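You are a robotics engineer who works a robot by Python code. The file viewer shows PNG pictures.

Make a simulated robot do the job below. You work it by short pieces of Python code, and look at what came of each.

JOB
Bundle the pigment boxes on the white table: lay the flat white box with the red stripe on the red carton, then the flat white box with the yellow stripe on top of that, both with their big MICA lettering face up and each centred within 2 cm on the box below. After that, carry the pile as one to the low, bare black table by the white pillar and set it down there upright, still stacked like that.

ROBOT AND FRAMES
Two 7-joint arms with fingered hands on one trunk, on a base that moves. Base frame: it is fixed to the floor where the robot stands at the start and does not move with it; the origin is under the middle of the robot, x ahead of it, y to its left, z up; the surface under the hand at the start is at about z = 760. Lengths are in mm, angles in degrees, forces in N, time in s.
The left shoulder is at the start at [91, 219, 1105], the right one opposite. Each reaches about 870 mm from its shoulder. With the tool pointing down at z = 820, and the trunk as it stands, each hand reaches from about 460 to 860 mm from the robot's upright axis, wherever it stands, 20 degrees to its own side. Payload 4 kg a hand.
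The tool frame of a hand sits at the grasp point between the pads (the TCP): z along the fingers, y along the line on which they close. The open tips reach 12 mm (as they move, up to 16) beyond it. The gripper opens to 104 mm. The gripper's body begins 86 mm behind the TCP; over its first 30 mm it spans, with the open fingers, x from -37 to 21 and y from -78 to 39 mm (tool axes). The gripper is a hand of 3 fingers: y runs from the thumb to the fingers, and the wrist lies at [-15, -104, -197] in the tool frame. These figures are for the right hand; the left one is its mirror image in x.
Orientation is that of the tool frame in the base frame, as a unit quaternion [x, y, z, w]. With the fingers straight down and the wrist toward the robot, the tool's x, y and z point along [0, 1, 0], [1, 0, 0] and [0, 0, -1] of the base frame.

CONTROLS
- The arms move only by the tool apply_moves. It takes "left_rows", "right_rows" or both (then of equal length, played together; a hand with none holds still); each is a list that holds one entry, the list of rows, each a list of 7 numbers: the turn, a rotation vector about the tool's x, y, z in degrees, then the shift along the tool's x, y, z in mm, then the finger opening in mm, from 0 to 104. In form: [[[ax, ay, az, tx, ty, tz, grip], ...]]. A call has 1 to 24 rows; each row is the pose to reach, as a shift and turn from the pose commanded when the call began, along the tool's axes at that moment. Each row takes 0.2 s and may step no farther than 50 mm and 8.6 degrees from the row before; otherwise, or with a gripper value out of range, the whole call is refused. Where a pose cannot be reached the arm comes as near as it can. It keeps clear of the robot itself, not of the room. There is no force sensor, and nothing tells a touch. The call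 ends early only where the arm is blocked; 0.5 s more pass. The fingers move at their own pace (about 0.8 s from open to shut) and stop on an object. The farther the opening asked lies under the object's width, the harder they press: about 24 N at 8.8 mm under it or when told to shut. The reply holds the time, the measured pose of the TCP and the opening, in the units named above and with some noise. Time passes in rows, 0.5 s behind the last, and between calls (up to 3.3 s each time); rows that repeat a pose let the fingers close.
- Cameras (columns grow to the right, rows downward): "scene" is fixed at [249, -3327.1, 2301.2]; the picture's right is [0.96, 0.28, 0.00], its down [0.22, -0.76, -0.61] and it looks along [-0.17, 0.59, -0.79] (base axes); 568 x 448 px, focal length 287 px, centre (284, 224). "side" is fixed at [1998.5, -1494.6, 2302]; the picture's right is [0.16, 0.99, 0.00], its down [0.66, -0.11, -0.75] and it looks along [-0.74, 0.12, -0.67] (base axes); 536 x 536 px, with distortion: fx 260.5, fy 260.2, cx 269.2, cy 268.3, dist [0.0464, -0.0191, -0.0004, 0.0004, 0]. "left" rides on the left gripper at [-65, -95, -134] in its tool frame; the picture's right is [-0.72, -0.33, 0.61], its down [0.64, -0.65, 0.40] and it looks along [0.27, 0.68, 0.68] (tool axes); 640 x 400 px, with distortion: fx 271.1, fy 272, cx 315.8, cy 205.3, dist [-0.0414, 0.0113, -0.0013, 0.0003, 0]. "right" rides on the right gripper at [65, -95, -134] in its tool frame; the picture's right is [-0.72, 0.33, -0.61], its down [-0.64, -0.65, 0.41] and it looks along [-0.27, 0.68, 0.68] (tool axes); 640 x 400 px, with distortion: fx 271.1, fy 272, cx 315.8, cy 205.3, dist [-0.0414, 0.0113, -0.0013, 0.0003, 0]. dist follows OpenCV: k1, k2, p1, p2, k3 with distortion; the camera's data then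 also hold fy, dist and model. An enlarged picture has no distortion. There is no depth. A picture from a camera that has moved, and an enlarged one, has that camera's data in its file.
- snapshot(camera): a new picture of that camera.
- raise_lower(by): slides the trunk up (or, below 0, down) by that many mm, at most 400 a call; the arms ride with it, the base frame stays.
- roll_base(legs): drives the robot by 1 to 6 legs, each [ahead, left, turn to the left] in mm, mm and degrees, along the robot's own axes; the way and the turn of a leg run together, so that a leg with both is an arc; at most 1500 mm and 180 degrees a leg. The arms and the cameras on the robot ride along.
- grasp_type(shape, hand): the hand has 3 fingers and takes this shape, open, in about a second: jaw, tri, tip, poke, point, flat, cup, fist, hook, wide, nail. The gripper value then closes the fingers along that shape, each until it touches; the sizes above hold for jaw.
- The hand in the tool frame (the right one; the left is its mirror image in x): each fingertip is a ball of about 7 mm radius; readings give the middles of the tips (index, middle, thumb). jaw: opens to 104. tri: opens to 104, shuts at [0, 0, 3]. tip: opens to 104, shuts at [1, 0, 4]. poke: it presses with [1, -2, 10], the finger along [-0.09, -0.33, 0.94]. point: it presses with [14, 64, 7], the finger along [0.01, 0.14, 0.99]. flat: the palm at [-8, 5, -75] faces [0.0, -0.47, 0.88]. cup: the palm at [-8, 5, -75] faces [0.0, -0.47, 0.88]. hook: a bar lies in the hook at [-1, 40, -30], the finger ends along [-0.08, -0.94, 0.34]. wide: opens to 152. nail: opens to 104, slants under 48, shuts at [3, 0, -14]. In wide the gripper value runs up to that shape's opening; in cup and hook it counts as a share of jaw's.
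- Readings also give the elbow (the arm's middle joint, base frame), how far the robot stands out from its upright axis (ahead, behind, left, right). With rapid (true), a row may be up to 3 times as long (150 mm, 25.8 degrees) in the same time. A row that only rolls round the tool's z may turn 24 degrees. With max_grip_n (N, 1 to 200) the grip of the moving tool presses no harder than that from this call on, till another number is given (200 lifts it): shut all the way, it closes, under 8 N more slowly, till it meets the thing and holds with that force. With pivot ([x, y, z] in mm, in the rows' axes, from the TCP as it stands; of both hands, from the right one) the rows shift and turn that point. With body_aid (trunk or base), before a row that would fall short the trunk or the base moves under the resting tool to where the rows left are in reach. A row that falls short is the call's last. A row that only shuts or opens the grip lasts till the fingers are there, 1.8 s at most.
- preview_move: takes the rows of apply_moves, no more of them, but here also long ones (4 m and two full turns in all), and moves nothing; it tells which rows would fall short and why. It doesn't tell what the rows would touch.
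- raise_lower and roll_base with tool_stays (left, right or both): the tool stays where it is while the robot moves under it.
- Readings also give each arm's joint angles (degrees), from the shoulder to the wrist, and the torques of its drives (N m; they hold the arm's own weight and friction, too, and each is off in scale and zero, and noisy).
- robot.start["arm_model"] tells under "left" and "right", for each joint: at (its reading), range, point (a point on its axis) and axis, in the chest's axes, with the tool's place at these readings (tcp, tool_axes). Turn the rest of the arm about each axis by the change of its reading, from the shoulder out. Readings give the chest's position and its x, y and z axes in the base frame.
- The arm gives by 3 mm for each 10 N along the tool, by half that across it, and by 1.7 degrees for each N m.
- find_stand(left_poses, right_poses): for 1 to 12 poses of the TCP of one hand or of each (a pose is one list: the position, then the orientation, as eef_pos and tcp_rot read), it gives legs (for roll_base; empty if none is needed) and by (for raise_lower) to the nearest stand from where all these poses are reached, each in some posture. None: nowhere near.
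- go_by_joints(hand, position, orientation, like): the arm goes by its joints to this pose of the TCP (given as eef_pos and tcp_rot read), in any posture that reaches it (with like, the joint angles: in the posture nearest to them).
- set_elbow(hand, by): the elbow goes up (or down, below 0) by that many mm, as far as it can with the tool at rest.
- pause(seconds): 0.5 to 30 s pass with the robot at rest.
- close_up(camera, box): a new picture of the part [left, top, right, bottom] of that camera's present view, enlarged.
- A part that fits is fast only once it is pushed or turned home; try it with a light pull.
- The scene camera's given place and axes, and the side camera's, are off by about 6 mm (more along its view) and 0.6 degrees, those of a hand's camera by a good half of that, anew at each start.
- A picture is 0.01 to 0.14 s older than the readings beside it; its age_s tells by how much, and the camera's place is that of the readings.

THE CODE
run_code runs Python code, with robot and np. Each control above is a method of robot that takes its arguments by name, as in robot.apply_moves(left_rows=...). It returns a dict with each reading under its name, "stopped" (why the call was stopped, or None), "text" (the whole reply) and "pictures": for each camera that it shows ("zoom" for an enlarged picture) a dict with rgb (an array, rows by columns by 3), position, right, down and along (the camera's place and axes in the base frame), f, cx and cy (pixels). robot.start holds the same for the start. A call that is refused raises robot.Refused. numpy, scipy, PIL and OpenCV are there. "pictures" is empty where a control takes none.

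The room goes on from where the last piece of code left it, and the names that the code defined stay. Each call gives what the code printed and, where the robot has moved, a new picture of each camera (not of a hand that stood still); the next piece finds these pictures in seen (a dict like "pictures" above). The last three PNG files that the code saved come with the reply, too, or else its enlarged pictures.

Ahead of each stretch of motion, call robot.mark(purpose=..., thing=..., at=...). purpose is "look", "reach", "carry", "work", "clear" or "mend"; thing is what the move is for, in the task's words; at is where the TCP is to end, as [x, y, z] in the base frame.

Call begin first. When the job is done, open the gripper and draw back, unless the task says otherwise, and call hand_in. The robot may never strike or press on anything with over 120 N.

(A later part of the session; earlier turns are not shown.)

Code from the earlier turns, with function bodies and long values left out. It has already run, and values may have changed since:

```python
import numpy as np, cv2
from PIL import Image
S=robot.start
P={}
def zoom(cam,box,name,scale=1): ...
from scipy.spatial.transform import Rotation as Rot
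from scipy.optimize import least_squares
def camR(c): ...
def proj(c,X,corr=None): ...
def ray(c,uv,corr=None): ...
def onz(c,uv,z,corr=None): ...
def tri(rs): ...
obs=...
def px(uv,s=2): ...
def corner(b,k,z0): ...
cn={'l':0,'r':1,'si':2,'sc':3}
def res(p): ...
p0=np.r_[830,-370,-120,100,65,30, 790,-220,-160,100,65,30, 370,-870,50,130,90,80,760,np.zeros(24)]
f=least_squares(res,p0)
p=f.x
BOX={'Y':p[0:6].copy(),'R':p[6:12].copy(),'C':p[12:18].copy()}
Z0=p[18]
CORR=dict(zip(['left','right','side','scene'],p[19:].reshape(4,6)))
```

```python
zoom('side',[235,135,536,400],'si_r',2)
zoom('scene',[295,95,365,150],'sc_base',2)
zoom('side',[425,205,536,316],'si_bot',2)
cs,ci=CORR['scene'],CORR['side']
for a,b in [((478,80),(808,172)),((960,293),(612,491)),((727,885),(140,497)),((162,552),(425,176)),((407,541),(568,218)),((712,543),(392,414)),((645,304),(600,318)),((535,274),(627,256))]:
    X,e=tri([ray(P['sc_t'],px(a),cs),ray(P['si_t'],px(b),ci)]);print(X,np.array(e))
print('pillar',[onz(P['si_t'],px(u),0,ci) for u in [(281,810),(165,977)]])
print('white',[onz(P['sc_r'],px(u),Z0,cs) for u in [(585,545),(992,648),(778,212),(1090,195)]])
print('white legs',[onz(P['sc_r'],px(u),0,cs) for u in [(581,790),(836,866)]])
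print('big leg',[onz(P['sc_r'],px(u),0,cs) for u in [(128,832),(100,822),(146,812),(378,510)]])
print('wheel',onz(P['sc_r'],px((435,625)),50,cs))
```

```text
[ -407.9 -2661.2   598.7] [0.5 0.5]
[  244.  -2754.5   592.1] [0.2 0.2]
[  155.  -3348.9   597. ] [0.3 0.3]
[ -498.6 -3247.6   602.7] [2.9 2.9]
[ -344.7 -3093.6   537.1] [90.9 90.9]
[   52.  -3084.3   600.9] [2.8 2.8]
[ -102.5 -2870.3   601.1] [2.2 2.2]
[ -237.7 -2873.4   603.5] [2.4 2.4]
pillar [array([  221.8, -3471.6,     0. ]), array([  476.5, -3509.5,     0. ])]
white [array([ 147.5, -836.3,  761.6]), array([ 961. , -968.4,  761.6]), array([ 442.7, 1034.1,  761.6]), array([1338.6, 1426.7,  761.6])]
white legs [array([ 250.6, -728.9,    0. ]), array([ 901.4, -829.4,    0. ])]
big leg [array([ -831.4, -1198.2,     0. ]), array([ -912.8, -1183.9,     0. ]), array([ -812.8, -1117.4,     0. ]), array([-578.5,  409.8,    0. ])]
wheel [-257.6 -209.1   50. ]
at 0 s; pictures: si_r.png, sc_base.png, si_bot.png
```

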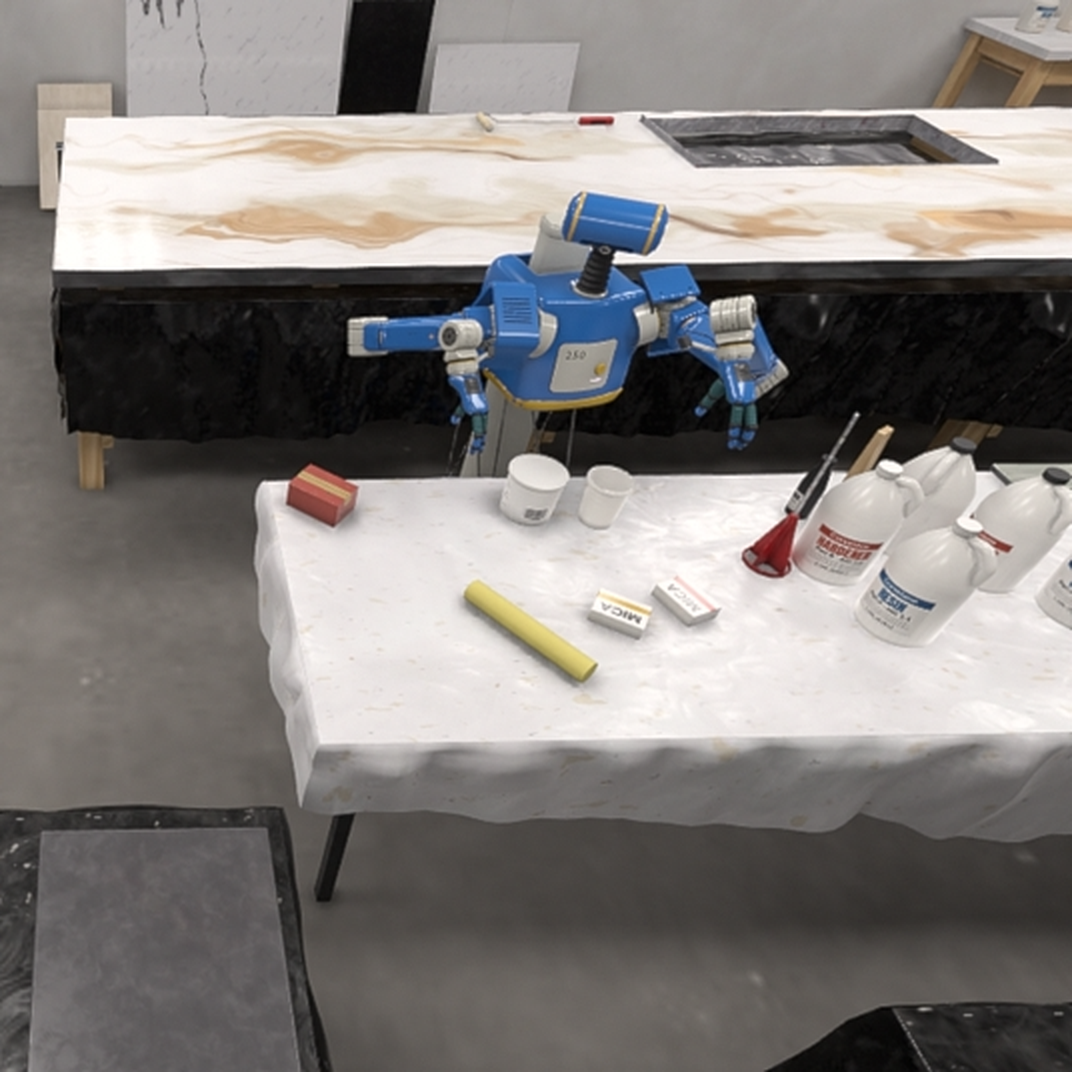

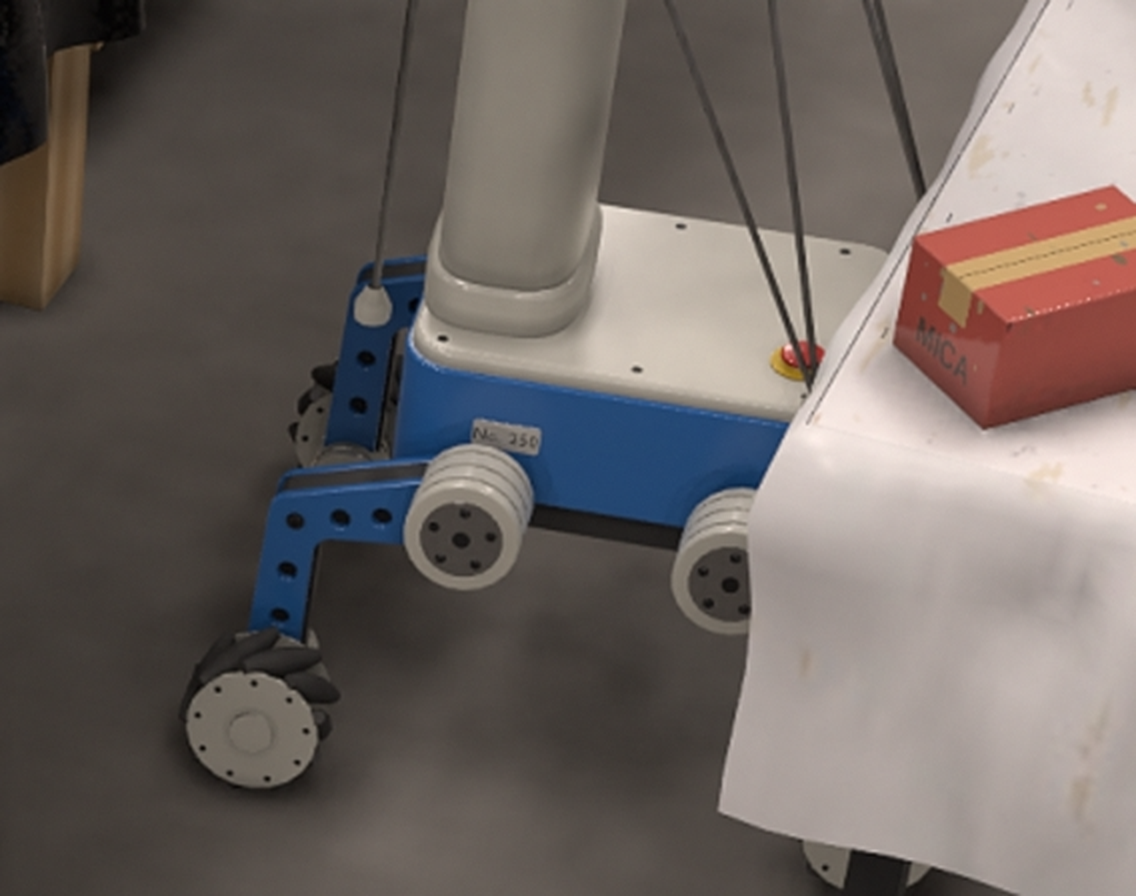

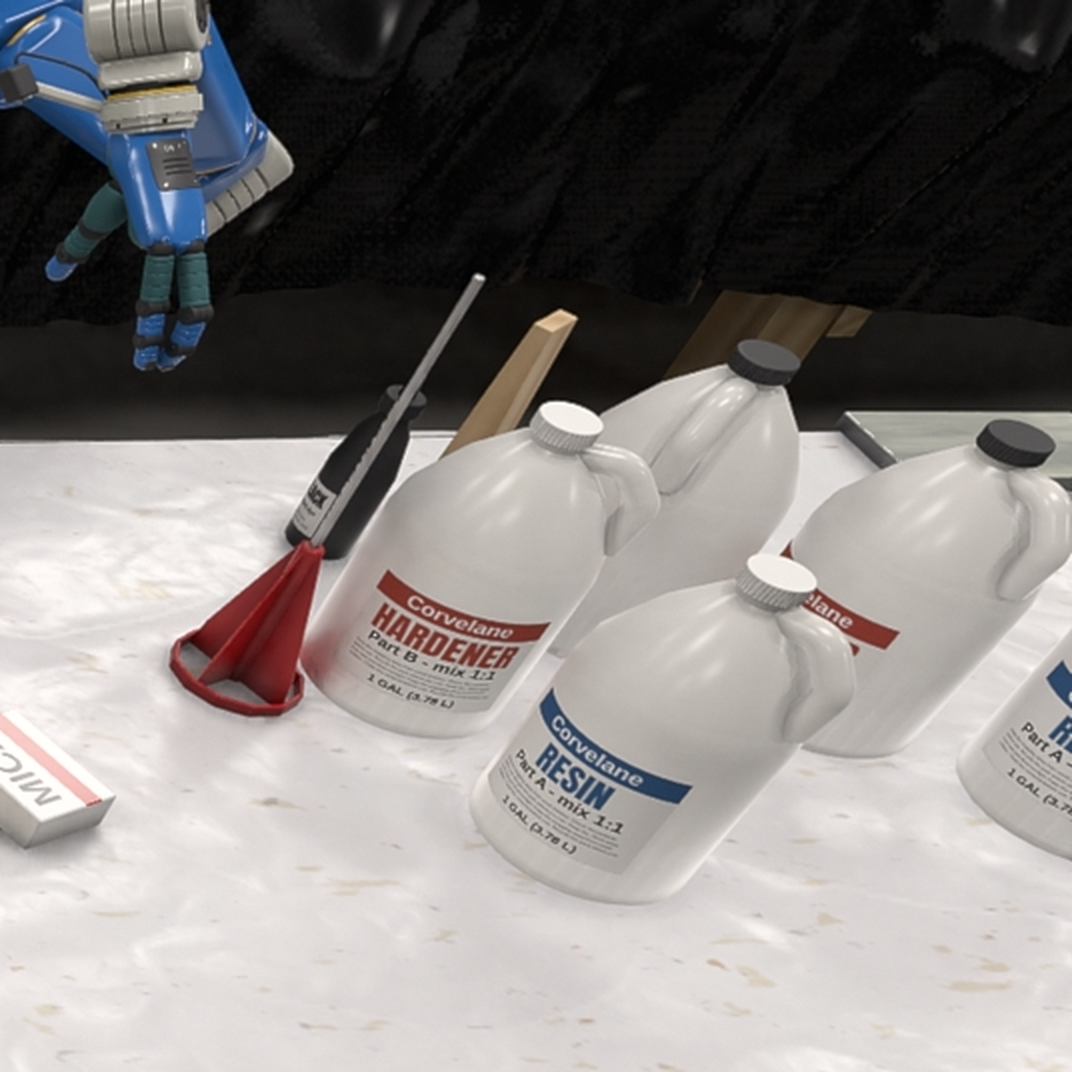

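```python
def T2(a,b,na='sc_r',nb='si_r'):
    X,e=tri([ray(P[na],px(a),cs),ray(P[nb],px(b),ci)]);return X,round(e[0],1)
print('big corner',T2((103,507),(52,270)))
zb=T2((103,507),(52,270))[0][2]
print('big edge',onz(P['si_r'],px((1070,258)),zb,ci),onz(P['sc_r'],px((612,3)),zb,cs))
print('rod top',T2((893,187),(857,413)), 'mixer foot',onz(P['si_r'],px((767,558)),Z0+10,ci))
print('tub top',T2((733,368),(539,472)),'cup top',T2((764,343),(609,481)))
print('tub rim',onz(P['si_r'],px((508,470)),880,ci),onz(P['si_r'],px((570,475)),880,ci))
print('roll',T2((833,483),(471,591)),T2((963,470),(590,673)))
print('resin cap',T2((981,208),(968,526)),'black bottle',T2((806,235),(829,457)),'stick',T2((822,187),(886,430)))
print('hardener cap',onz(P['si_r'],px((889,467)),1060,ci))
sc=S['pictures']['scene']; si=S['pictures']['side']
for a,b in [((452,153),(211,344))]:
    print('black bench',tri([ray(sc,a,cs),ray(si,b,ci)]))
print([onz(si,u,760,ci) for u in [(211,344),(313,343),(185,520),(338,520)]])
print('other table',[onz(si,u,760,ci) for u in [(95,395),(10,396)]],[onz(sc,u,760,cs) for u in [(490,302),(465,320),(460,440)]])
print('chest low',T2((625,335),(560,408)))
```

```text
big corner (array([ -740.6, -1272.6,   952.8]), np.float64(0.0))
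big edge [-257.4 1851.7  952.8] [-222.7 2107.4  952.8]
rod top (array([ 639.7,  257.2, 1140.9]), np.float64(26.9)) mixer foot [647.6 241.5 771.6]
tub top (array([ 377.6, -221.5,  879.9]), np.float64(0.8)) cup top (array([438.4, -74.7, 879.1]), np.float64(1.3))
tub rim [ 356.4 -290.3  880. ] [ 400.3 -153.4  880. ]
roll (array([ 639.3, -489.6,  784.6]), np.float64(3.0)) (array([ 912.4, -360.4,  791.2]), np.float64(0.5))
resin cap (array([ 875.5,  379.3, 1048.6]), np.float64(1.3)) black bottle (array([498.4, 434.3, 929.2]), np.float64(0.5)) stick (array([ 511.3,  529.7, 1005.9]), np.float64(0.9))
hardener cap [ 693.8  350.1 1060. ]
black bench (array([ 1023.1, -1617.1,  1034.1]), [np.float64(144.2179746074646), np.float64(144.21797460746455)])
[array([  987.4, -1728.5,   760. ]), array([ 1095.5, -1057.5,   760. ]), array([ 1813.5, -1834.2,   760. ]), array([ 1920.4, -1199.5,   760. ])]
other table [array([ 1201.4, -2374.5,   760. ]), array([ 1123.1, -2844.2,   760. ])] [array([ 1203. , -2390.7,   760. ]), array([ 1056., -2538.,   760.]), array([  980.3, -3098.6,   760. ])]
chest low (array([109.5, -18. , 845. ]), np.float64(14.9))
at 0 s; pictures: none, as the robot has not moved
```

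```python
zoom('scene',[362,56,394,88],'sc_hand',2)
zoom('scene',[386,14,422,50],'sc_handl',2)
AM=S['arm_model']
def fk(h,q):
    m=AM[h]; R=np.eye(3); t=np.zeros(3); pts=[]
    for a,pt,q0,qi in zip(m['axis'],m['point'],m['at'],q):
        a=np.array(a);a=a/np.linalg.norm(a);pt=np.array(pt); pts.append(R@pt+t)
        Ri=Rot.from_rotvec(a*np.radians(qi-q0)).as_matrix()
        t=R@(pt-Ri@pt)+t; R=R@Ri
    return R@np.array(m['tcp'])+t, R@np.array(m['tool_axes']).T, pts
def Rz(d): return Rot.from_euler('z',d,degrees=True).as_matrix()
def ori(yaw,tilt=0):
    # y along yaw; tilt>0: fingers lean to the left of y (toward yaw+90)
    R=np.array([[0,1,0],[1,0,0],[0,0,-1.]]).T
    return Rz(yaw)@Rot.from_euler('x',tilt,degrees=True).as_matrix()@R
def ik(h,pos,R,q0,base=(0,0,0),cz=1084,w=0.02,elb=None):
    B=Rz(base[2]); pl=B.T@(np.array(pos)-np.array([base[0],base[1],cz]))-np.array([3,-2,0]); Rl=B.T@R
    lo,hi=np.array(AM[h]['range']).T; q0=np.clip(q0,lo+.1,hi-.1)
    def r(q):
        p,Rq,pts=fk(h,q)
        o=np.r_[p-pl,300*Rot.from_matrix(Rq@Rl.T).as_rotvec(),w*(q-q0)]
        if elb is not None: o=np.r_[o,0.01*(pts[3][2]+cz-elb)]
        return o
    f=least_squares(r,q0,bounds=(lo,hi)); p,Rq,pts=fk(h,f.x)
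    return f.x,round(float(np.linalg.norm(f.fun[:6])),1),B@pts[3]+np.array([base[0],base[1],cz])
print(ori(-79,20).round(2).tolist())
ql=np.array(S['left_joint angles']);qr=np.array(S['right_joint angles'])
S1=(-107,-259,-50.2)
for t in (0,10,15,20,25):
    a=ik('left',[748,-33,781],ori(-79,t),ql); print('red',t,a)
    print('   place',ik('left',[277.6,-719.6,850],ori(-50.2,t),a[0],S1))
for t in (0,20,30,45):
    a=ik('right',[759,-198,781],ori(-43.6,t),qr); print('yel',t,a)
    print('   place',ik('right',[277.6,-719.6,883],ori(-50.2,t),a[0],S1))
```

```text
[[0.92, 0.19, 0.34], [0.18, -0.98, 0.07], [0.34, 0.0, -0.94]]
red 0 (array([ 80.2,   6.3, -57.4,  10.7, 105.9, -62.3, -71.9]), 29.9, array([ 395.9,  151.3, 1041.3]))
   place (array([ 49.9,  17.9, -37.9,  99.2,  18.7, -99. ,  52.6]), 0.0, array([ 318.1, -352.8,  908.2]))
red 10 (array([ 78. ,   2.4, -19.4,  10.7,  64.7, -60.1, -75.8]), 4.9, array([ 394.1,  145.7, 1039.3]))
   place (array([ 93.5, -13.5, -38.5,   2. ,  25.8, -75.6,  35.3]), 137.8, array([ 147.2, -505.5, 1091.4]))
red 15 (array([ 69.2,   5.3, -23.2,  29.3,  59.7, -60.5, -67.9]), 0.1, array([387.6, 174.3, 994.4]))
   place (array([  44.3,   -3.3,  -25.8,   92. ,  -14. , -106.7,   26.2]), 0.0, array([ 215.7, -391.1,  870.1]))
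red 20 (array([ 64.4,   8.6, -29.4,  40.7,  58.9, -57.7, -62.7]), 0.0, array([381.3, 197. , 970.7]))
   place (array([  47.9,   -0. ,  -31.5,   89.6,  -11. , -109.1,   29.3]), 0.0, array([ 234.2, -396.4,  884.5]))
red 25 (array([ 61.6,  11.6, -35.1,  48.6,  57.8, -53.8, -58.5]), 0.0, array([376.6, 216. , 958.1]))
   place (array([  51.5,    2.3,  -36.9,   87. ,   -8.4, -111.2,   31.8]), 0.0, array([ 247.2, -403.2,  899.8]))
yel 0 (array([-66. , 147. ,  50.8, 102.2,  66.9, -43. , 111.5]), 211.8, array([ 259.8, -417.8, 1236.1]))
   place (array([-66. , 147. ,  68.9, 119.7,  64.2, -43. ,  90. ]), 148.8, array([-257.4, -722.4, 1243.8]))
yel 20 (array([ 43.5,  15.4, -11. ,  70. ,   0.1, -75.1,  67.8]), 0.0, array([ 324. , -269. ,  884.8]))
   place (array([ 40.7,  13.6, -21.7, 105.3,  22.6, -92.8,  49.1]), 0.0, array([-106.5, -662.8,  868.1]))
yel 30 (array([ 37.8,  13.4,  -5.4,  75.4,   0.5, -67.7,  67.8]), 0.0, array([ 299.9, -268.2,  859.5]))
   place (array([ 35.7,  12.5, -16.9, 106.7,  26.7, -86.5,  48.7]), 0.0, array([-121.8, -648. ,  848.6]))
yel 45 (array([ 30.9,   6.3,   5.7,  79.8,   2.5, -54.5,  62.3]), 0.0, array([ 266.1, -243.1,  828.3]))
   place (array([ 28.3,   7.3,  -8.6, 107.1,  33. , -78.3,  44.4]), 0.0, array([-131.9, -609.8,  819.8]))
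at 0 s; pictures: sc_hand.png, sc_handl.png
```

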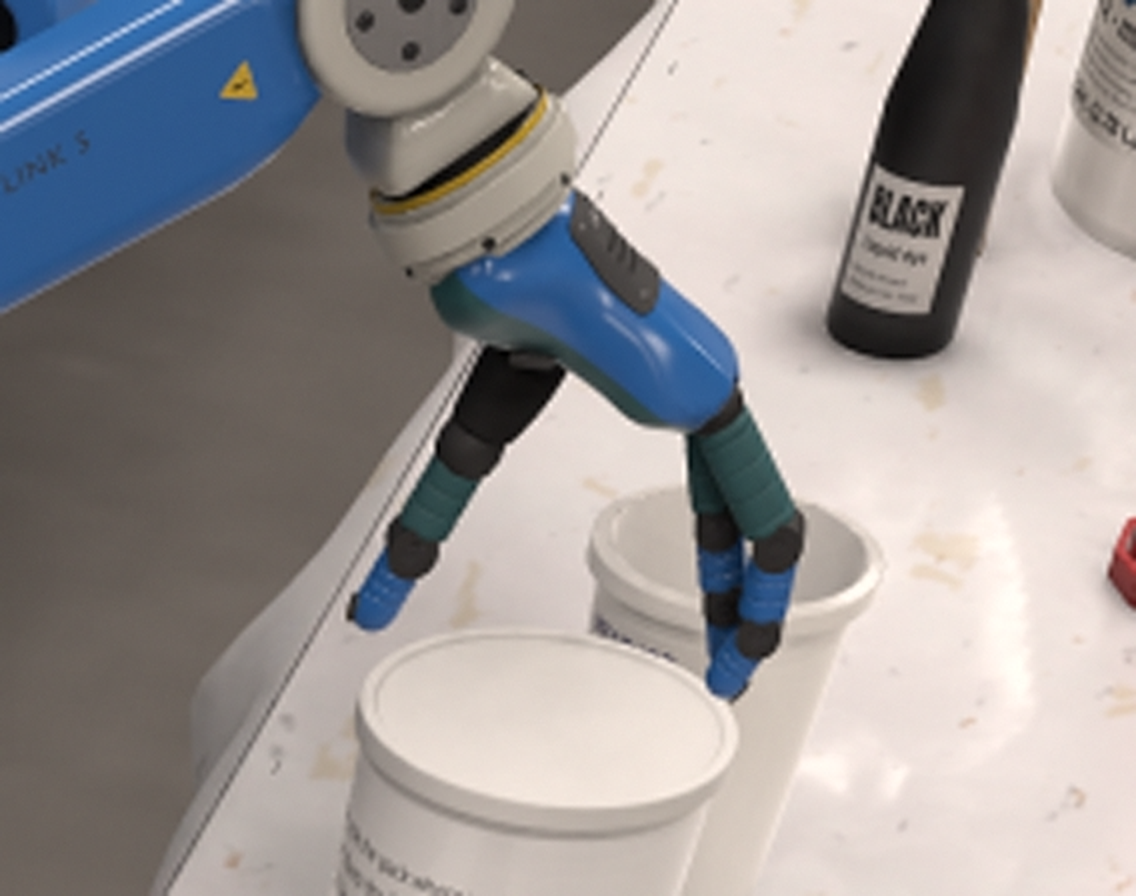

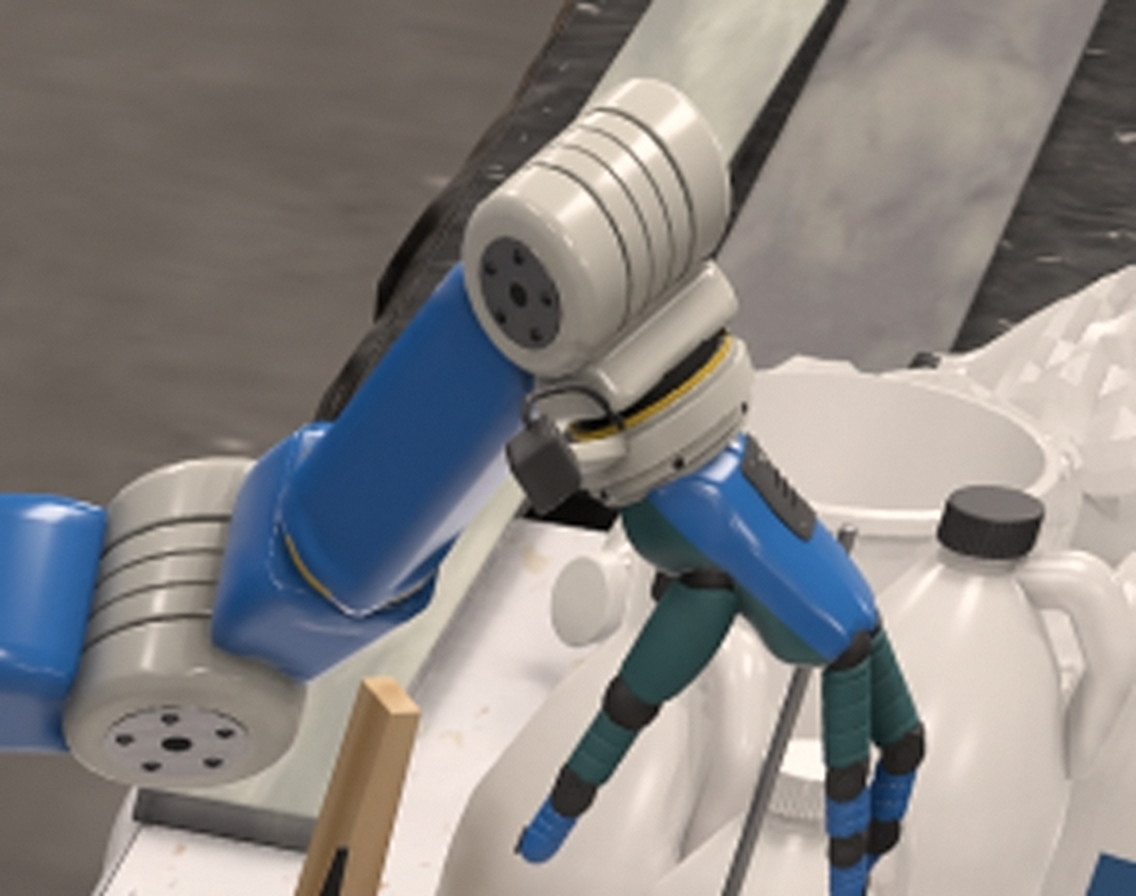

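```python
def pose(r,h): return np.array(r[h+'_eef_pos'],float),Rot.from_quat(r[h+'_tcp_rot']).as_matrix()
def ontool(c,uv,pr,xt,corr):
    p,v=ray(c,uv,corr); p0,R=pr; pl=R.T@(p-p0); vl=R.T@v
    return pl+vl*(xt-pl[0])/vl[0]
pr=pose(S,'right')
for n,uv,x in [('th tip',(372,610),0),('th dip',(412,550),2),('th mp',(468,448),5),('th base',(525,355),5),('mid tip',(728,680),-11),('mid dip',(760,638),-13),('mid pip',(778,543),-15),('mid mcp',(722,410),-18),('idx dip',(720,608),8),('idx pip',(716,530),10),('palm',(640,415),-25)]:
    print(n,ontool(P['sc_hand'],px(uv),pr,x,cs))
pl=pose(S,'left')
for n,uv,x in [('th tip',(540,843),0),('th dip',(573,792),-2),('th mp',(628,703),-5),('th base',(705,590),-5),('idx dip',(848,850),-8),('idx pip',(847,780),-10),('idx mcp',(848,648),-12),('rodtop',(848,528),280)]:
    print(n,ontool(P['sc_handl'],px(uv),pl,x,cs))
print(tri([ray(P['sc_handl'],px((848,528)),cs),ray(P['si_bot'],px((479,277)),ci)]))
```

```text
th tip [  0.  -62.9   3.6]
th dip [  2.  -54.7 -16.5]
th mp [  5.  -44.7 -49.8]
th base [  5. -34. -81.]
mid tip [-11.  57.   6.]
mid dip [-13.   63.3  -9.7]
mid pip [-15.   60.4 -41.3]
mid mcp [-18.   31.3 -81.4]
idx dip [ 8.  49.3 -8.3]
idx pip [ 10.   41.3 -32. ]
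palm [-25.    5.8 -79.6]
th tip [  0.  -62.6   2. ]
th dip [ -2.  -56.4 -17.7]
th mp [ -5.  -46.5 -51.1]
th base [ -5.  -31.3 -91.6]
idx dip [ -8.   50.3 -10.5]
idx pip [-10.   41.3 -35. ]
idx mcp [-12.   25.7 -79.8]
rodtop [280.   45.1 -26.8]
(array([ 654.1,  238.7, 1179.7]), [np.float64(0.15732230831301905), np.float64(0.1573223083134668)])
at 0 s; pictures: none, as the robot has not moved
```

```python
from scipy.interpolate import PchipInterpolator, CubicSpline
def row(cur,p,R,g):
    p0,R0=cur
    return [float(v) for v in np.r_[np.degrees(Rot.from_matrix(R0.T@R).as_rotvec()),R0.T@(np.array(p,float)-p0),g]]
L0,R0=pose(S,'left'),pose(S,'right')
for t in (12,18,25):
    r=robot.preview_move(left_rows=[[row(L0,[735,-36,900],ori(-79,t),100),row(L0,[748,-33,783],ori(-79,t),100)]])
    print(t,r['text'])
r=robot.preview_move(right_rows=[[row(R0,[740,-198,900],ori(-43.6,0),100),row(R0,[759,-198,783],ori(-43.6,0),100)]])
print(r)
qseed=np.array([70,40,-60,70,60,-80,50.])
for d in (600,650,700):
    Sx=(277.6-d*.64,-719.6+d*.768,-50.2)
    print(d,Sx)
    for z in (850,930):
        for e in (950,1050,1150):
            print('  L',z,ik('left',[277.6,-719.6,z],ori(-50.2,18),qseed,Sx,w=0.002,elb=e))
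    for t in (30,45):
        print('  Lc',t,ik('left',[277.6+51*.768,-719.6+51*.64,800],ori(-50.2,-(90-t)),qseed,Sx,w=0.002,elb=1020))
```

```text
12 every row is in reach
left fingertips at the last pose, as now bent (base frame): [[754.0, -90.0, 780.0], [770.0, -88.0, 783.0], [737.0, 26.0, 782.0]]
18 every row is in reach
left fingertips at the last pose, as now bent (base frame): [[754.0, -90.0, 780.0], [770.0, -88.0, 784.0], [737.0, 26.0, 783.0]]
25 every row is in reach
left fingertips at the last pose, as now bent (base frame): [[755.0, -90.0, 779.0], [770.0, -88.0, 786.0], [737.0, 26.0, 783.0]]
{'stopped': None, 'text': 'every row is in reach\nright fingertips at the last pose, as now bent (base frame): [[806.0, -233.0, 782.0], [795.0, -246.0, 781.0], [717.0, -157.0, 782.0]]', 'every row is in reach': '', 'right fingertips at the last pose, as now bent (base frame)': [[806.0, -233.0, 782.0], [795.0, -246.0, 781.0], [717.0, -157.0, 782.0]], 'pictures': {}}
600 (-106.39999999999998, -258.8, -50.2)
  L 850 (array([  60.1,   16.3,  -49.7,   91.3,   17.3, -107.3,   52. ]), 0.0, array([ 316.2, -392. ,  950.9]))
  L 850 (array([ 77.4,  26.7, -71.7,  91.9,  41.1, -97. ,  70.7]), 0.0, array([ 354.2, -399.2, 1050. ]))
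  L 850 (array([ 96.3,  29.1, -94.8,  92.1,  59.3, -81.6,  83.4]), 0.0, array([ 342.3, -413.2, 1149.3]))
  L 930 (array([  65.9,   15. ,  -42.3,   92.2,   18.8, -115. ,   46.7]), 0.0, array([ 314.2, -412.2,  982.3]))
  L 930 (array([  76.8,   24.8,  -57.4,   92.7,   38.1, -107.8,   60.9]), 0.0, array([ 348.6, -405.2, 1050.3]))
  L 930 (array([ 94.2,  32. , -79.7,  93.2,  58.4, -93.2,  74.1]), 0.0, array([ 354.4, -400.7, 1149.6]))
  Lc 30 (array([ 53.2,  59.4, -76.2, 100. ,  14.2,  -5.2, 130.2]), 0.0, array([ 430. , -195. , 1008.3]))
  Lc 45 (array([ 56. ,  58.8, -72.9, 104.4,  42.3, -23.6,  96.3]), 0.0, array([ 432. , -205.8, 1018.7]))
650 (-138.39999999999998, -220.40000000000003, -50.2)
  L 850 (array([  61. ,   11.4,  -43.4,   78.9,   12. , -100.8,   43.8]), 0.0, array([ 264.3, -370.7,  951.3]))
  L 850 (array([ 78.2,  23.5, -70.4,  79.6,  40.2, -91. ,  63.7]), 0.0, array([ 309.4, -374. , 1050. ]))
  L 850 (array([ 97.5,  25.7, -97.5,  79.8,  62.3, -75.1,  76.5]), 0.0, array([ 296.1, -387.9, 1149.1]))
  L 930 (array([  62. ,    1.9,  -25.6,   79.6,   -2.6, -109. ,   28.1]), 0.0, array([ 225.2, -397.1,  953. ]))
  L 930 (array([  77.6,   21.5,  -55.2,   80.4,   34.9, -101.8,   53.5]), 0.0, array([ 303.1, -379.9, 1050.4]))
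  L 930 (array([ 95.3,  28.9, -81.5,  80.9,  59. , -87.1,  67.2]), 0.0, array([ 309.7, -375.3, 1149.6]))
  Lc 30 (array([ 57.9,  54.2, -78.2,  88. , 120.3,  -2.5,  26.5]), 0.0, array([ 394.8, -192.8, 1010.4]))
  Lc 45 (array([ 59.7,  53.9, -73.7,  92.4,  58.1, -20.5,  81. ]), 0.0, array([ 395.8, -200. , 1019.1]))
700 (-170.39999999999998, -182.0, -50.2)
  L 850 (array([ 62.1,   2.7, -30.7,  63.6,   0.7, -92.9,  33.1]), 0.0, array([ 195.1, -357.6,  952.8]))
  L 850 (array([ 79.5,  18.6, -68.4,  64.5,  39.4, -84.5,  55.8]), 0.0, array([ 255.7, -354.7, 1050.1]))
  L 850 (array([  99.5,   20.2, -103. ,   64.6,   69.3,  -67.2,   68.6]), 0.0, array([ 239. , -369.2, 1148.7]))
  L 930 (array([ 65.3, -10.2,  -5.5,  64.6, -21.8, -97.5,  15.4]), 0.0, array([ 140.1, -387. ,  965.6]))
  L 930 (array([ 78.8,  16. , -50.9,  65.4,  30.2, -95.3,  45.2]), 0.0, array([ 247.8, -360.9, 1050.8]))
  L 930 (array([ 96.9,  24.1, -84.3,  65.9,  61.5, -80.3,  59.6]), 0.0, array([ 256.3, -356. , 1149.4]))
  Lc 30 (array([ 61.9,  47.9, -79.7,  73.8, 160.5,  -9.2, -11.9]), 0.0, array([ 353.4, -194.3, 1009.9]))
  Lc 45 (array([ 63.3,  48. , -74.7,  78.7,  79.4, -18.9,  59.6]), 0.0, array([ 354.6, -198.7, 1019.2]))
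at 0 s; pictures: scene, side
```

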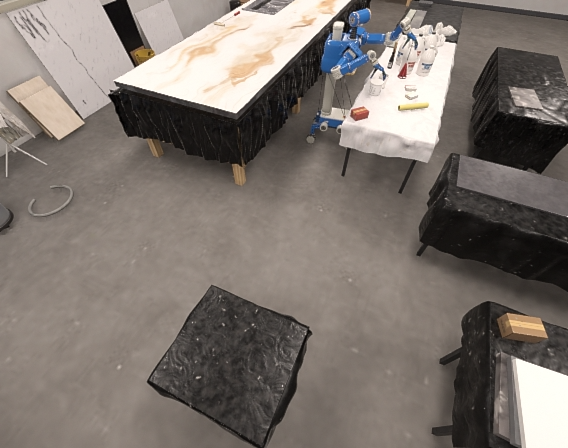

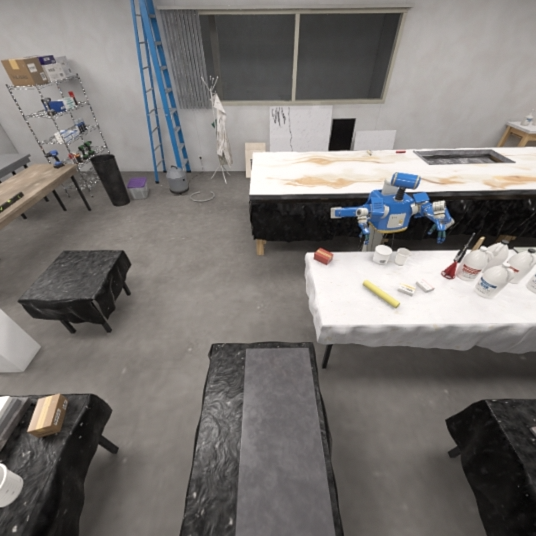

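```python
from scipy.interpolate import CubicHermiteSpline
last=S
def yt(R):
    y=R[:,1]; yaw=np.degrees(np.arctan2(y[1],y[0])); z=Rz(-yaw)@R[:,2]
    return yaw,np.degrees(np.arctan2(z[1],-z[2]))
GR={'left':104,'right':104}
def state(h):
    p,R=pose(last,h); return np.r_[p,yt(R),GR[h]]
def path(h,vias,n):
    # vias: list of (row index, [x,y,z,yaw,tilt,grip]); smooth, at rest at both ends
    k=[0]+[v[0] for v in vias]; V=np.array([state(h)]+[np.array(v[1],float) for v in vias])
    for i in range(1,len(V)): V[i,3]=V[i-1,3]+(V[i,3]-V[i-1,3]+180)%360-180
    d=PchipInterpolator(k,V).derivative()(k); d[0]=0; d[-1]=0
    sp=CubicHermiteSpline(k,V,d); cur=pose(last,h)
    W=[sp(min(i,k[-1])) for i in range(1,n+1)]
    rows=[row(cur,w[:3],ori(w[3],w[4]),round(float(w[5]),1)) for w in W]
    A=np.array([[0]*7]+rows)
    st=np.linalg.norm(np.diff(A[:,3:6],axis=0),axis=1).max()
    rr=Rot.from_rotvec(np.radians(A[:,:3])); an=np.degrees((rr[:-1].inv()*rr[1:]).magnitude()).max()
    assert st<50 and an<8.6,(h,st,an)
    return rows,W
def show(r):
    print('stopped',r['stopped'],'t',r['time_s'],'base',r['robot x, y, heading'],'chest z',r['chest position'][2])
    for h in ('left','right'):
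        p,R=pose(r,h); print(h,p,'yaw,tilt',np.array(yt(R)),'yz',round(float(np.degrees(R[2,1])),1),'open',r[h+'_opening'],'elbow',r[h+'_elbow'],'q',r[h+'_joint angles'])
def move(left=None,right=None,dry=False,**kw):
    global last
    n=max(v[-1][0] for v in (left,right) if v); a={}
    for h,v in (('left',left),('right',right)):
        if v: a[h+'_rows']=[path(h,v,n)[0]]
    pv=robot.preview_move(**a)['text']
    if dry or not pv.startswith('every row is in reach'): print(pv); return None
    last=robot.apply_moves(**a,**kw)
    for h,v in (('left',left),('right',right)):
        if v: GR[h]=v[-1][1][5]
    show(last); return last
robot.mark(purpose='reach',thing='flat white box with the red stripe',at=[748,-33,783])
r=robot.grasp_type(shape='wide',hand='left'); last=r; GR['left']=152
print(r['text'])
move(left=[(12,[742,-35,865,-78.9,15,122])])
print(last['left_fingertips'])
```

```text
time_s: 0.9
left_eef_pos: [610.4, -27.2, 1148.2]
left_tcp_rot: [0.706, 0.708, 0.0, -0.001]
left_opening: 150.1
left_shape: wide
left_fingertips: [[-5.8, 80.4, -13.1], [10.4, 79.7, -10.8], [0.2, -83.4, -14.0]]
left_joint angles: [90.3, 19.4, -28.6, 79.3, 41.1, -115.5, 50.6]
left_joint torques: [18.11, 4.87, 5.89, 2.19, -0.5, 0.3, -0.02]
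left_elbow: [413.5, 211.2, 1131.8]
right_eef_pos: [370.2, -435.3, 1012.4]
right_tcp_rot: [0.706, 0.708, 0.0, -0.001]
right_opening: 103.3
right_shape: jaw
right_fingertips: [[5.8, 58.5, 2.7], [-10.5, 59.1, 3.7], [0.2, -59.5, 2.1]]
right_joint angles: [-34.6, 78.0, 61.6, 129.2, 88.6, -82.2, 21.7]
right_joint torques: [2.67, 9.56, 6.48, -1.1, -0.1, 0.48, 0.03]
right_elbow: [-6.2, -538.3, 1062.5]
trunk travel left (down, up): [-500.0, 440.0]
robot x, y, heading: [-2.9, -0.3, -0.2]
stands out: [705.0, 306.0, 310.0, 603.0]
chest position: [2.6, -2.8, 1084.1]
chest axes: [[1.0, 0.0, -0.002], [0.0, 1.0, 0.0021], [0.002, -0.0021, 1.0]]
Traceback (most recent call last):
  File "code11", line 41, in <module>
    move(left=[(12,[742,-35,865,-78.9,15,122])])
    ~~~~^^^^^^^^^^^^^^^^^^^^^^^^^^^^^^^^^^^^^^^^
  File "code11", line 31, in move
    if v: a[h+'_rows']=[path(h,v,n)[0]]
                        ~~~~^^^^^^^
  File "code11", line 21, in path
    assert st<50 and an<8.6,(h,st,an)
           ^^^^^^^^^^^^^^^^
AssertionError: ('left', np.float64(38.686023527036966), np.float64(9.963636291848474))
at 1 s; pictures: scene, left, side
```

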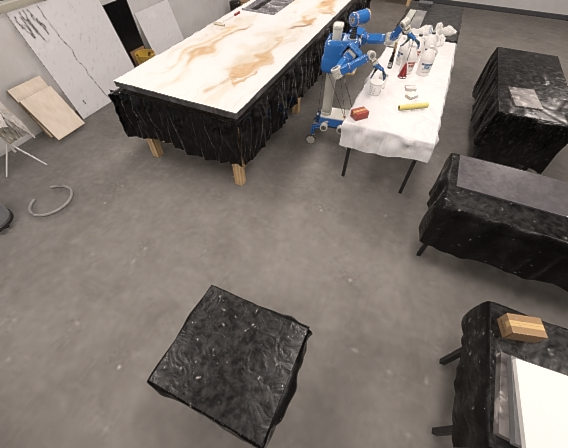

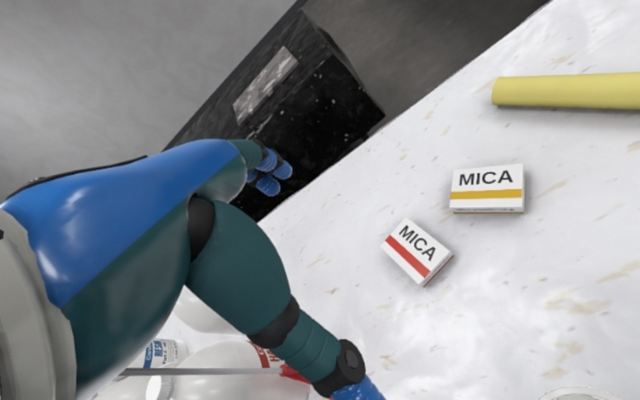

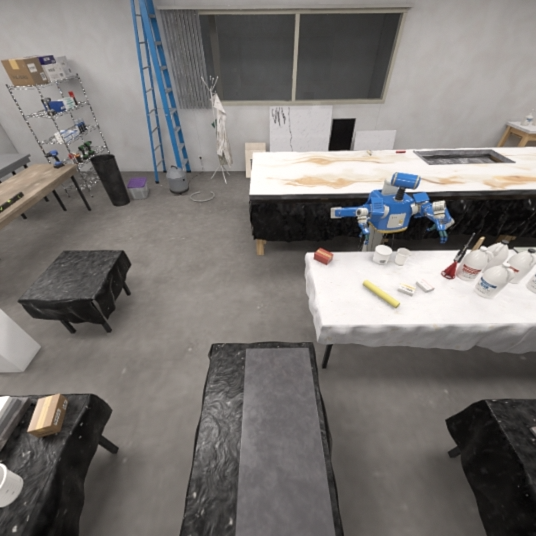

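```python
move(left=[(15,[742,-35,865,-78.9,15,120])])
print(last['left_fingertips'])
def draw(c,boxes,name,corr=None,scale=2):
    im=cv2.resize(np.ascontiguousarray(c['rgb']),None,fx=scale,fy=scale,interpolation=cv2.INTER_CUBIC)
    for b,z0 in boxes:
        E=[('TL','TR'),('TR','BR'),('BR','BL'),('BL','TL')]
        E=E+[(a+'b',c_+'b') for a,c_ in E]+[(a,a+'b') for a,_ in E]
        for a,e in E:
            A,B=corner(b,a,z0),corner(b,e,z0)
            uv=(proj(c,np.linspace(A,B,8),corr)+.5)*scale-.5
            cv2.polylines(im,[np.round(uv*16).astype(np.int32)],False,(0,200,0),1,cv2.LINE_AA,4)
    Image.fromarray(im).save(name+'.png')
c=robot.snapshot(camera='left')['pictures']['left']; P['l2']=c
draw(c,[(BOX['R'],Z0),(BOX['Y'],Z0)],'ov',CORR['left'])
```

```text
stopped None t 5.1 base [-2.9, -0.3, -0.2] chest z 1084.0
left [742.7 -34.1 865.4] yaw,tilt [-79.1  14.9] yz -0.1 open 120.4 elbow [403.3, 212.8, 1023.4] q [73.4, 15.0, -37.5, 43.6, 71.9, -65.4, -54.7]
right [ 370.1 -435.  1012.2] yaw,tilt [0.2 0.1] yz -0.1 open 103.3 elbow [-6.2, -538.3, 1062.5] q [-34.7, 77.9, 61.6, 129.3, 88.6, -82.2, 21.7]
[[-5.8, 67.0, -1.9], [10.9, 66.6, -1.7], [-0.1, -67.4, -3.2]]
at 5 s; pictures: scene, left, side, ov.png
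```

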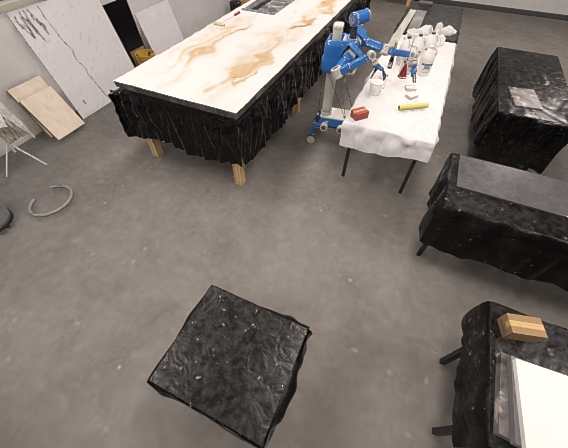

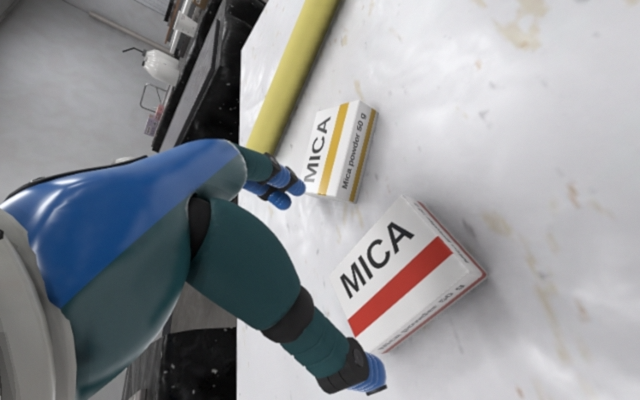

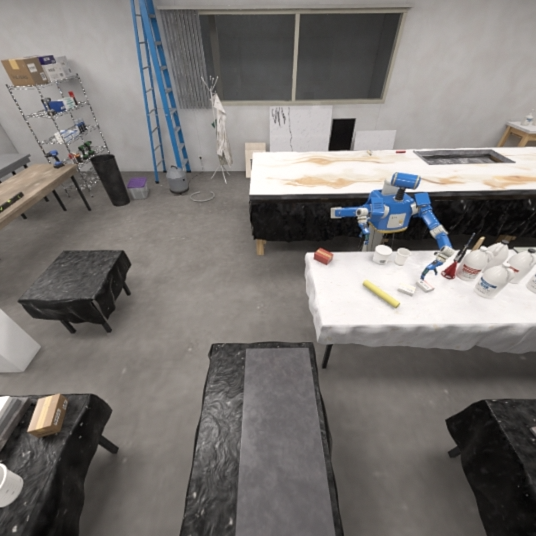

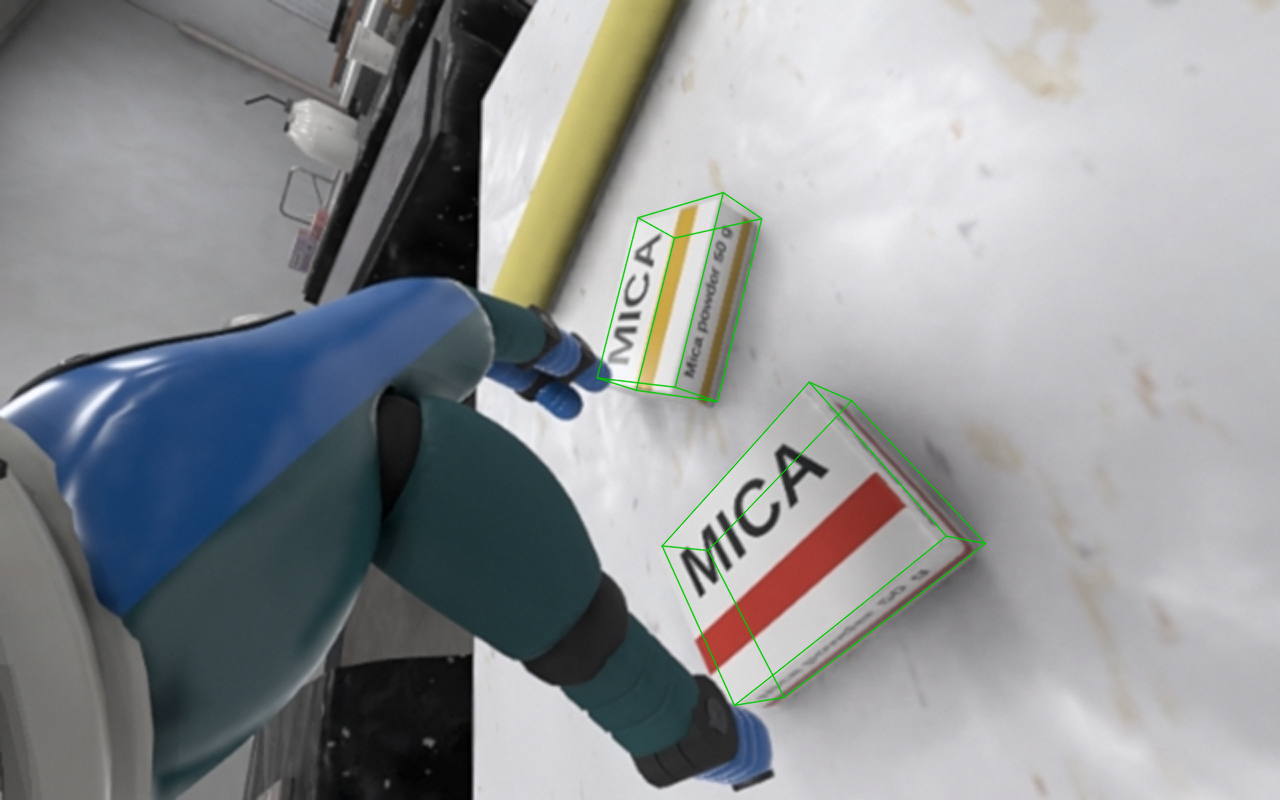

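```python
zoom('left',[290,80,510,370],'l_2',2)
```

```text
at 5 s; pictures: l_2.png
```

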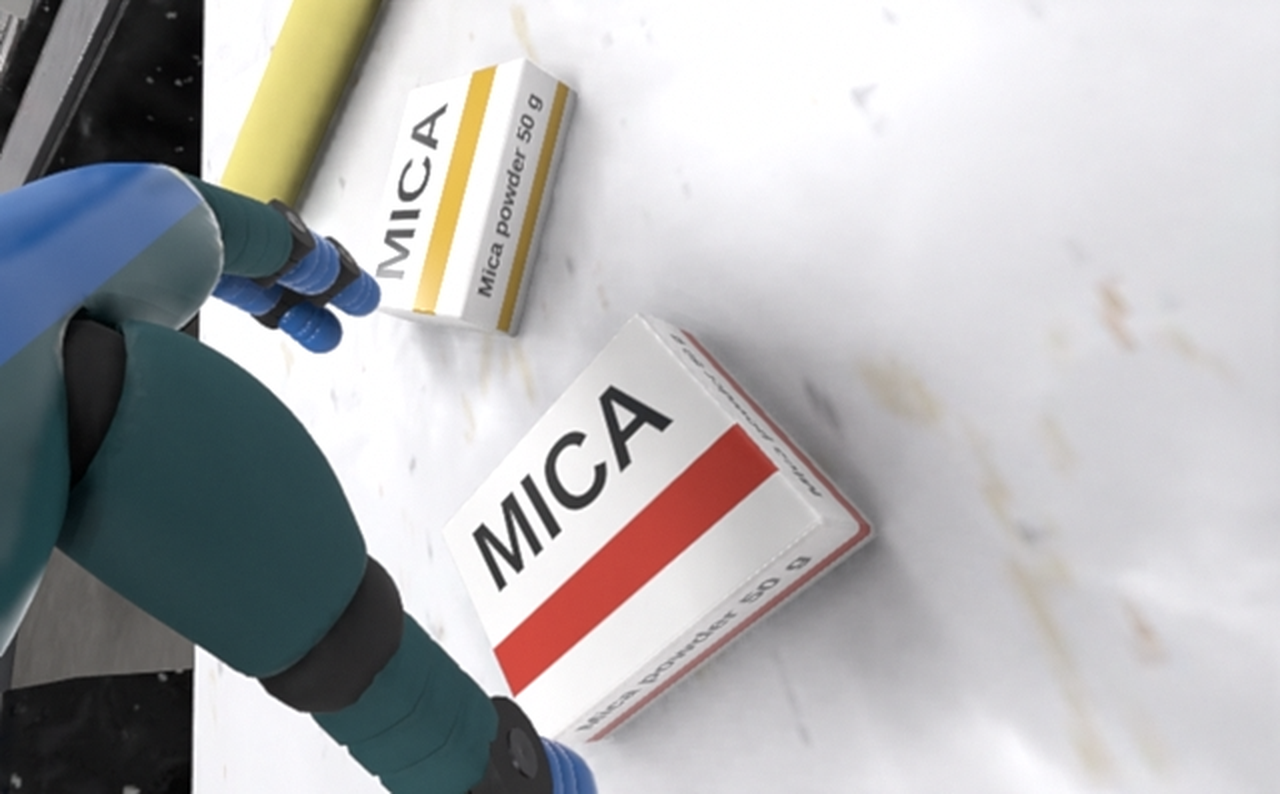

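```python
def _cam(c,corr):
    R=camR(c); U,_,Vt=np.linalg.svd(R); R=U@Vt; p=np.array(c['position'],float)
    if corr is not None:
        p=p+R.T@corr[3:]; R=Rot.from_rotvec(np.radians(corr[:3])).as_matrix()@R
    return p,R
def proj(c,X,corr=None):
    p,R=_cam(c,corr); q=(np.atleast_2d(X)-p)@R.T
    x,y=q[:,0]/q[:,2],q[:,1]/q[:,2]
    if 'dist' in c:
        k1,k2,p1,p2,k3=c['dist']; r2=x*x+y*y; s=1+k1*r2+k2*r2**2+k3*r2**3
        x,y=x*s+2*p1*x*y+p2*(r2+2*x*x), y*s+p1*(r2+2*y*y)+2*p2*x*y
    return np.c_[c['f']*x+c['cx'],c.get('fy',c['f'])*y+c['cy']]
def ray(c,uv,corr=None):
    p,R=_cam(c,corr)
    K=np.array([[c['f'],0,c['cx']],[0,c.get('fy',c['f']),c['cy']],[0,0,1.]])
    d=np.array(c['dist'],float) if 'dist' in c else np.zeros(5)
    n=cv2.undistortPoints(np.array([[uv]],float),K,d)[0,0]
    v=R.T@np.array([n[0],n[1],1]); return p,v/np.linalg.norm(v)
obs['R']['l_2']=dict(TR=(640,312),TL=(443,530),BR=(822,522),BRb=(875,530))
obs['Y']['l_2']=dict(BR=(526,57),TR=(410,89),BRb=(577,94),BLb=(515,335),BL=(461,321))
def refit():
    global p,BOX,Z0,CORR,cs,ci
    f=least_squares(res,p); p=f.x
    print(f.cost,p[:18].reshape(3,6),p[18]); print(np.round(p[19:].reshape(4,6),2).tolist())
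    BOX={'Y':p[0:6].copy(),'R':p[6:12].copy(),'C':p[12:18].copy()}; Z0=p[18]; CORR=dict(zip(['left','right','side','scene'],p[19:].reshape(4,6)))
    cs,ci=CORR['scene'],CORR['side']
refit()
```

```text
40.00268044649785 [[ 761.4 -199.9 -133.7  108.4   78.1   32.6]
 [ 750.6  -34.8 -168.9  107.7   78.    32.6]
 [ 280.  -720.5   39.8  138.3   98.2   68.4]] 761.8184302726614
[[-0.08, -0.07, -0.13, 0.1, -2.12, 1.31], [-0.35, 0.03, -0.03, 1.01, -0.82, 0.22], [0.23, 0.1, -0.41, -2.12, 1.38, -0.18], [-0.23, -0.56, -0.25, 0.69, 1.06, -0.96]]
at 5 s; pictures: none, as the robot has not moved
```

```python
def grip(left=None,right=None,**kw):
    global last
    a={}
    for h,g in (('left',left),('right',right)):
        if g is not None: a[h+'_rows']=[[[0,0,0,0,0,0,g]]]; GR[h]=g
    last=robot.apply_moves(**a,**kw); show(last); print(last['left_fingertips'],last['right_fingertips']); return last
robot.mark(purpose='reach',thing='flat white box with the red stripe',at=[750.6,-35,782])
if move(left=[(6,[750.3,-35.5,782,-78.9,15,108])]):
    grip(left=60,max_grip_n=15)
    zoom('left',[250,120,640,400],'l_3',2)
    zoom('side',[392,255,452,305],'si_3',1.5)
```

```text
stopped None t 6.8 base [-2.9, -0.3, -0.2] chest z 1084.0
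left [750.8 -35.8 783.9] yaw,tilt [-79.1  15.2] yz 0.2 open 109.4 elbow [391.2, 184.0, 1002.0] q [70.8, 8.9, -36.4, 30.6, 72.3, -57.3, -65.5]
right [ 370.1 -435.1 1012.2] yaw,tilt [0.2 0.1] yz -0.1 open 103.3 elbow [-6.2, -538.3, 1062.5] q [-34.7, 77.9, 61.6, 129.3, 88.6, -82.2, 21.7]
stopped None t 8.3 base [-2.9, -0.3, -0.2] chest z 1084.0
left [750.8 -35.6 783.6] yaw,tilt [-79.   15.2] yz 0.1 open 77.4 elbow [391.2, 184.0, 1002.0] q [70.8, 8.9, -36.5, 30.7, 72.3, -57.3, -65.5]
right [ 370.3 -435.  1012.1] yaw,tilt [0.2 0.1] yz -0.1 open 103.3 elbow [-6.2, -538.3, 1062.5] q [-34.7, 77.9, 61.6, 129.3, 88.6, -82.2, 21.7]
[[-6.4, 42.8, 3.5], [10.6, 42.4, 4.1], [0.0, -46.0, 4.1]] [[5.8, 58.5, 2.7], [-10.5, 59.1, 3.7], [0.2, -59.5, 2.1]]
at 8 s; pictures: scene, left, side, l_3.png, si_3.png
```

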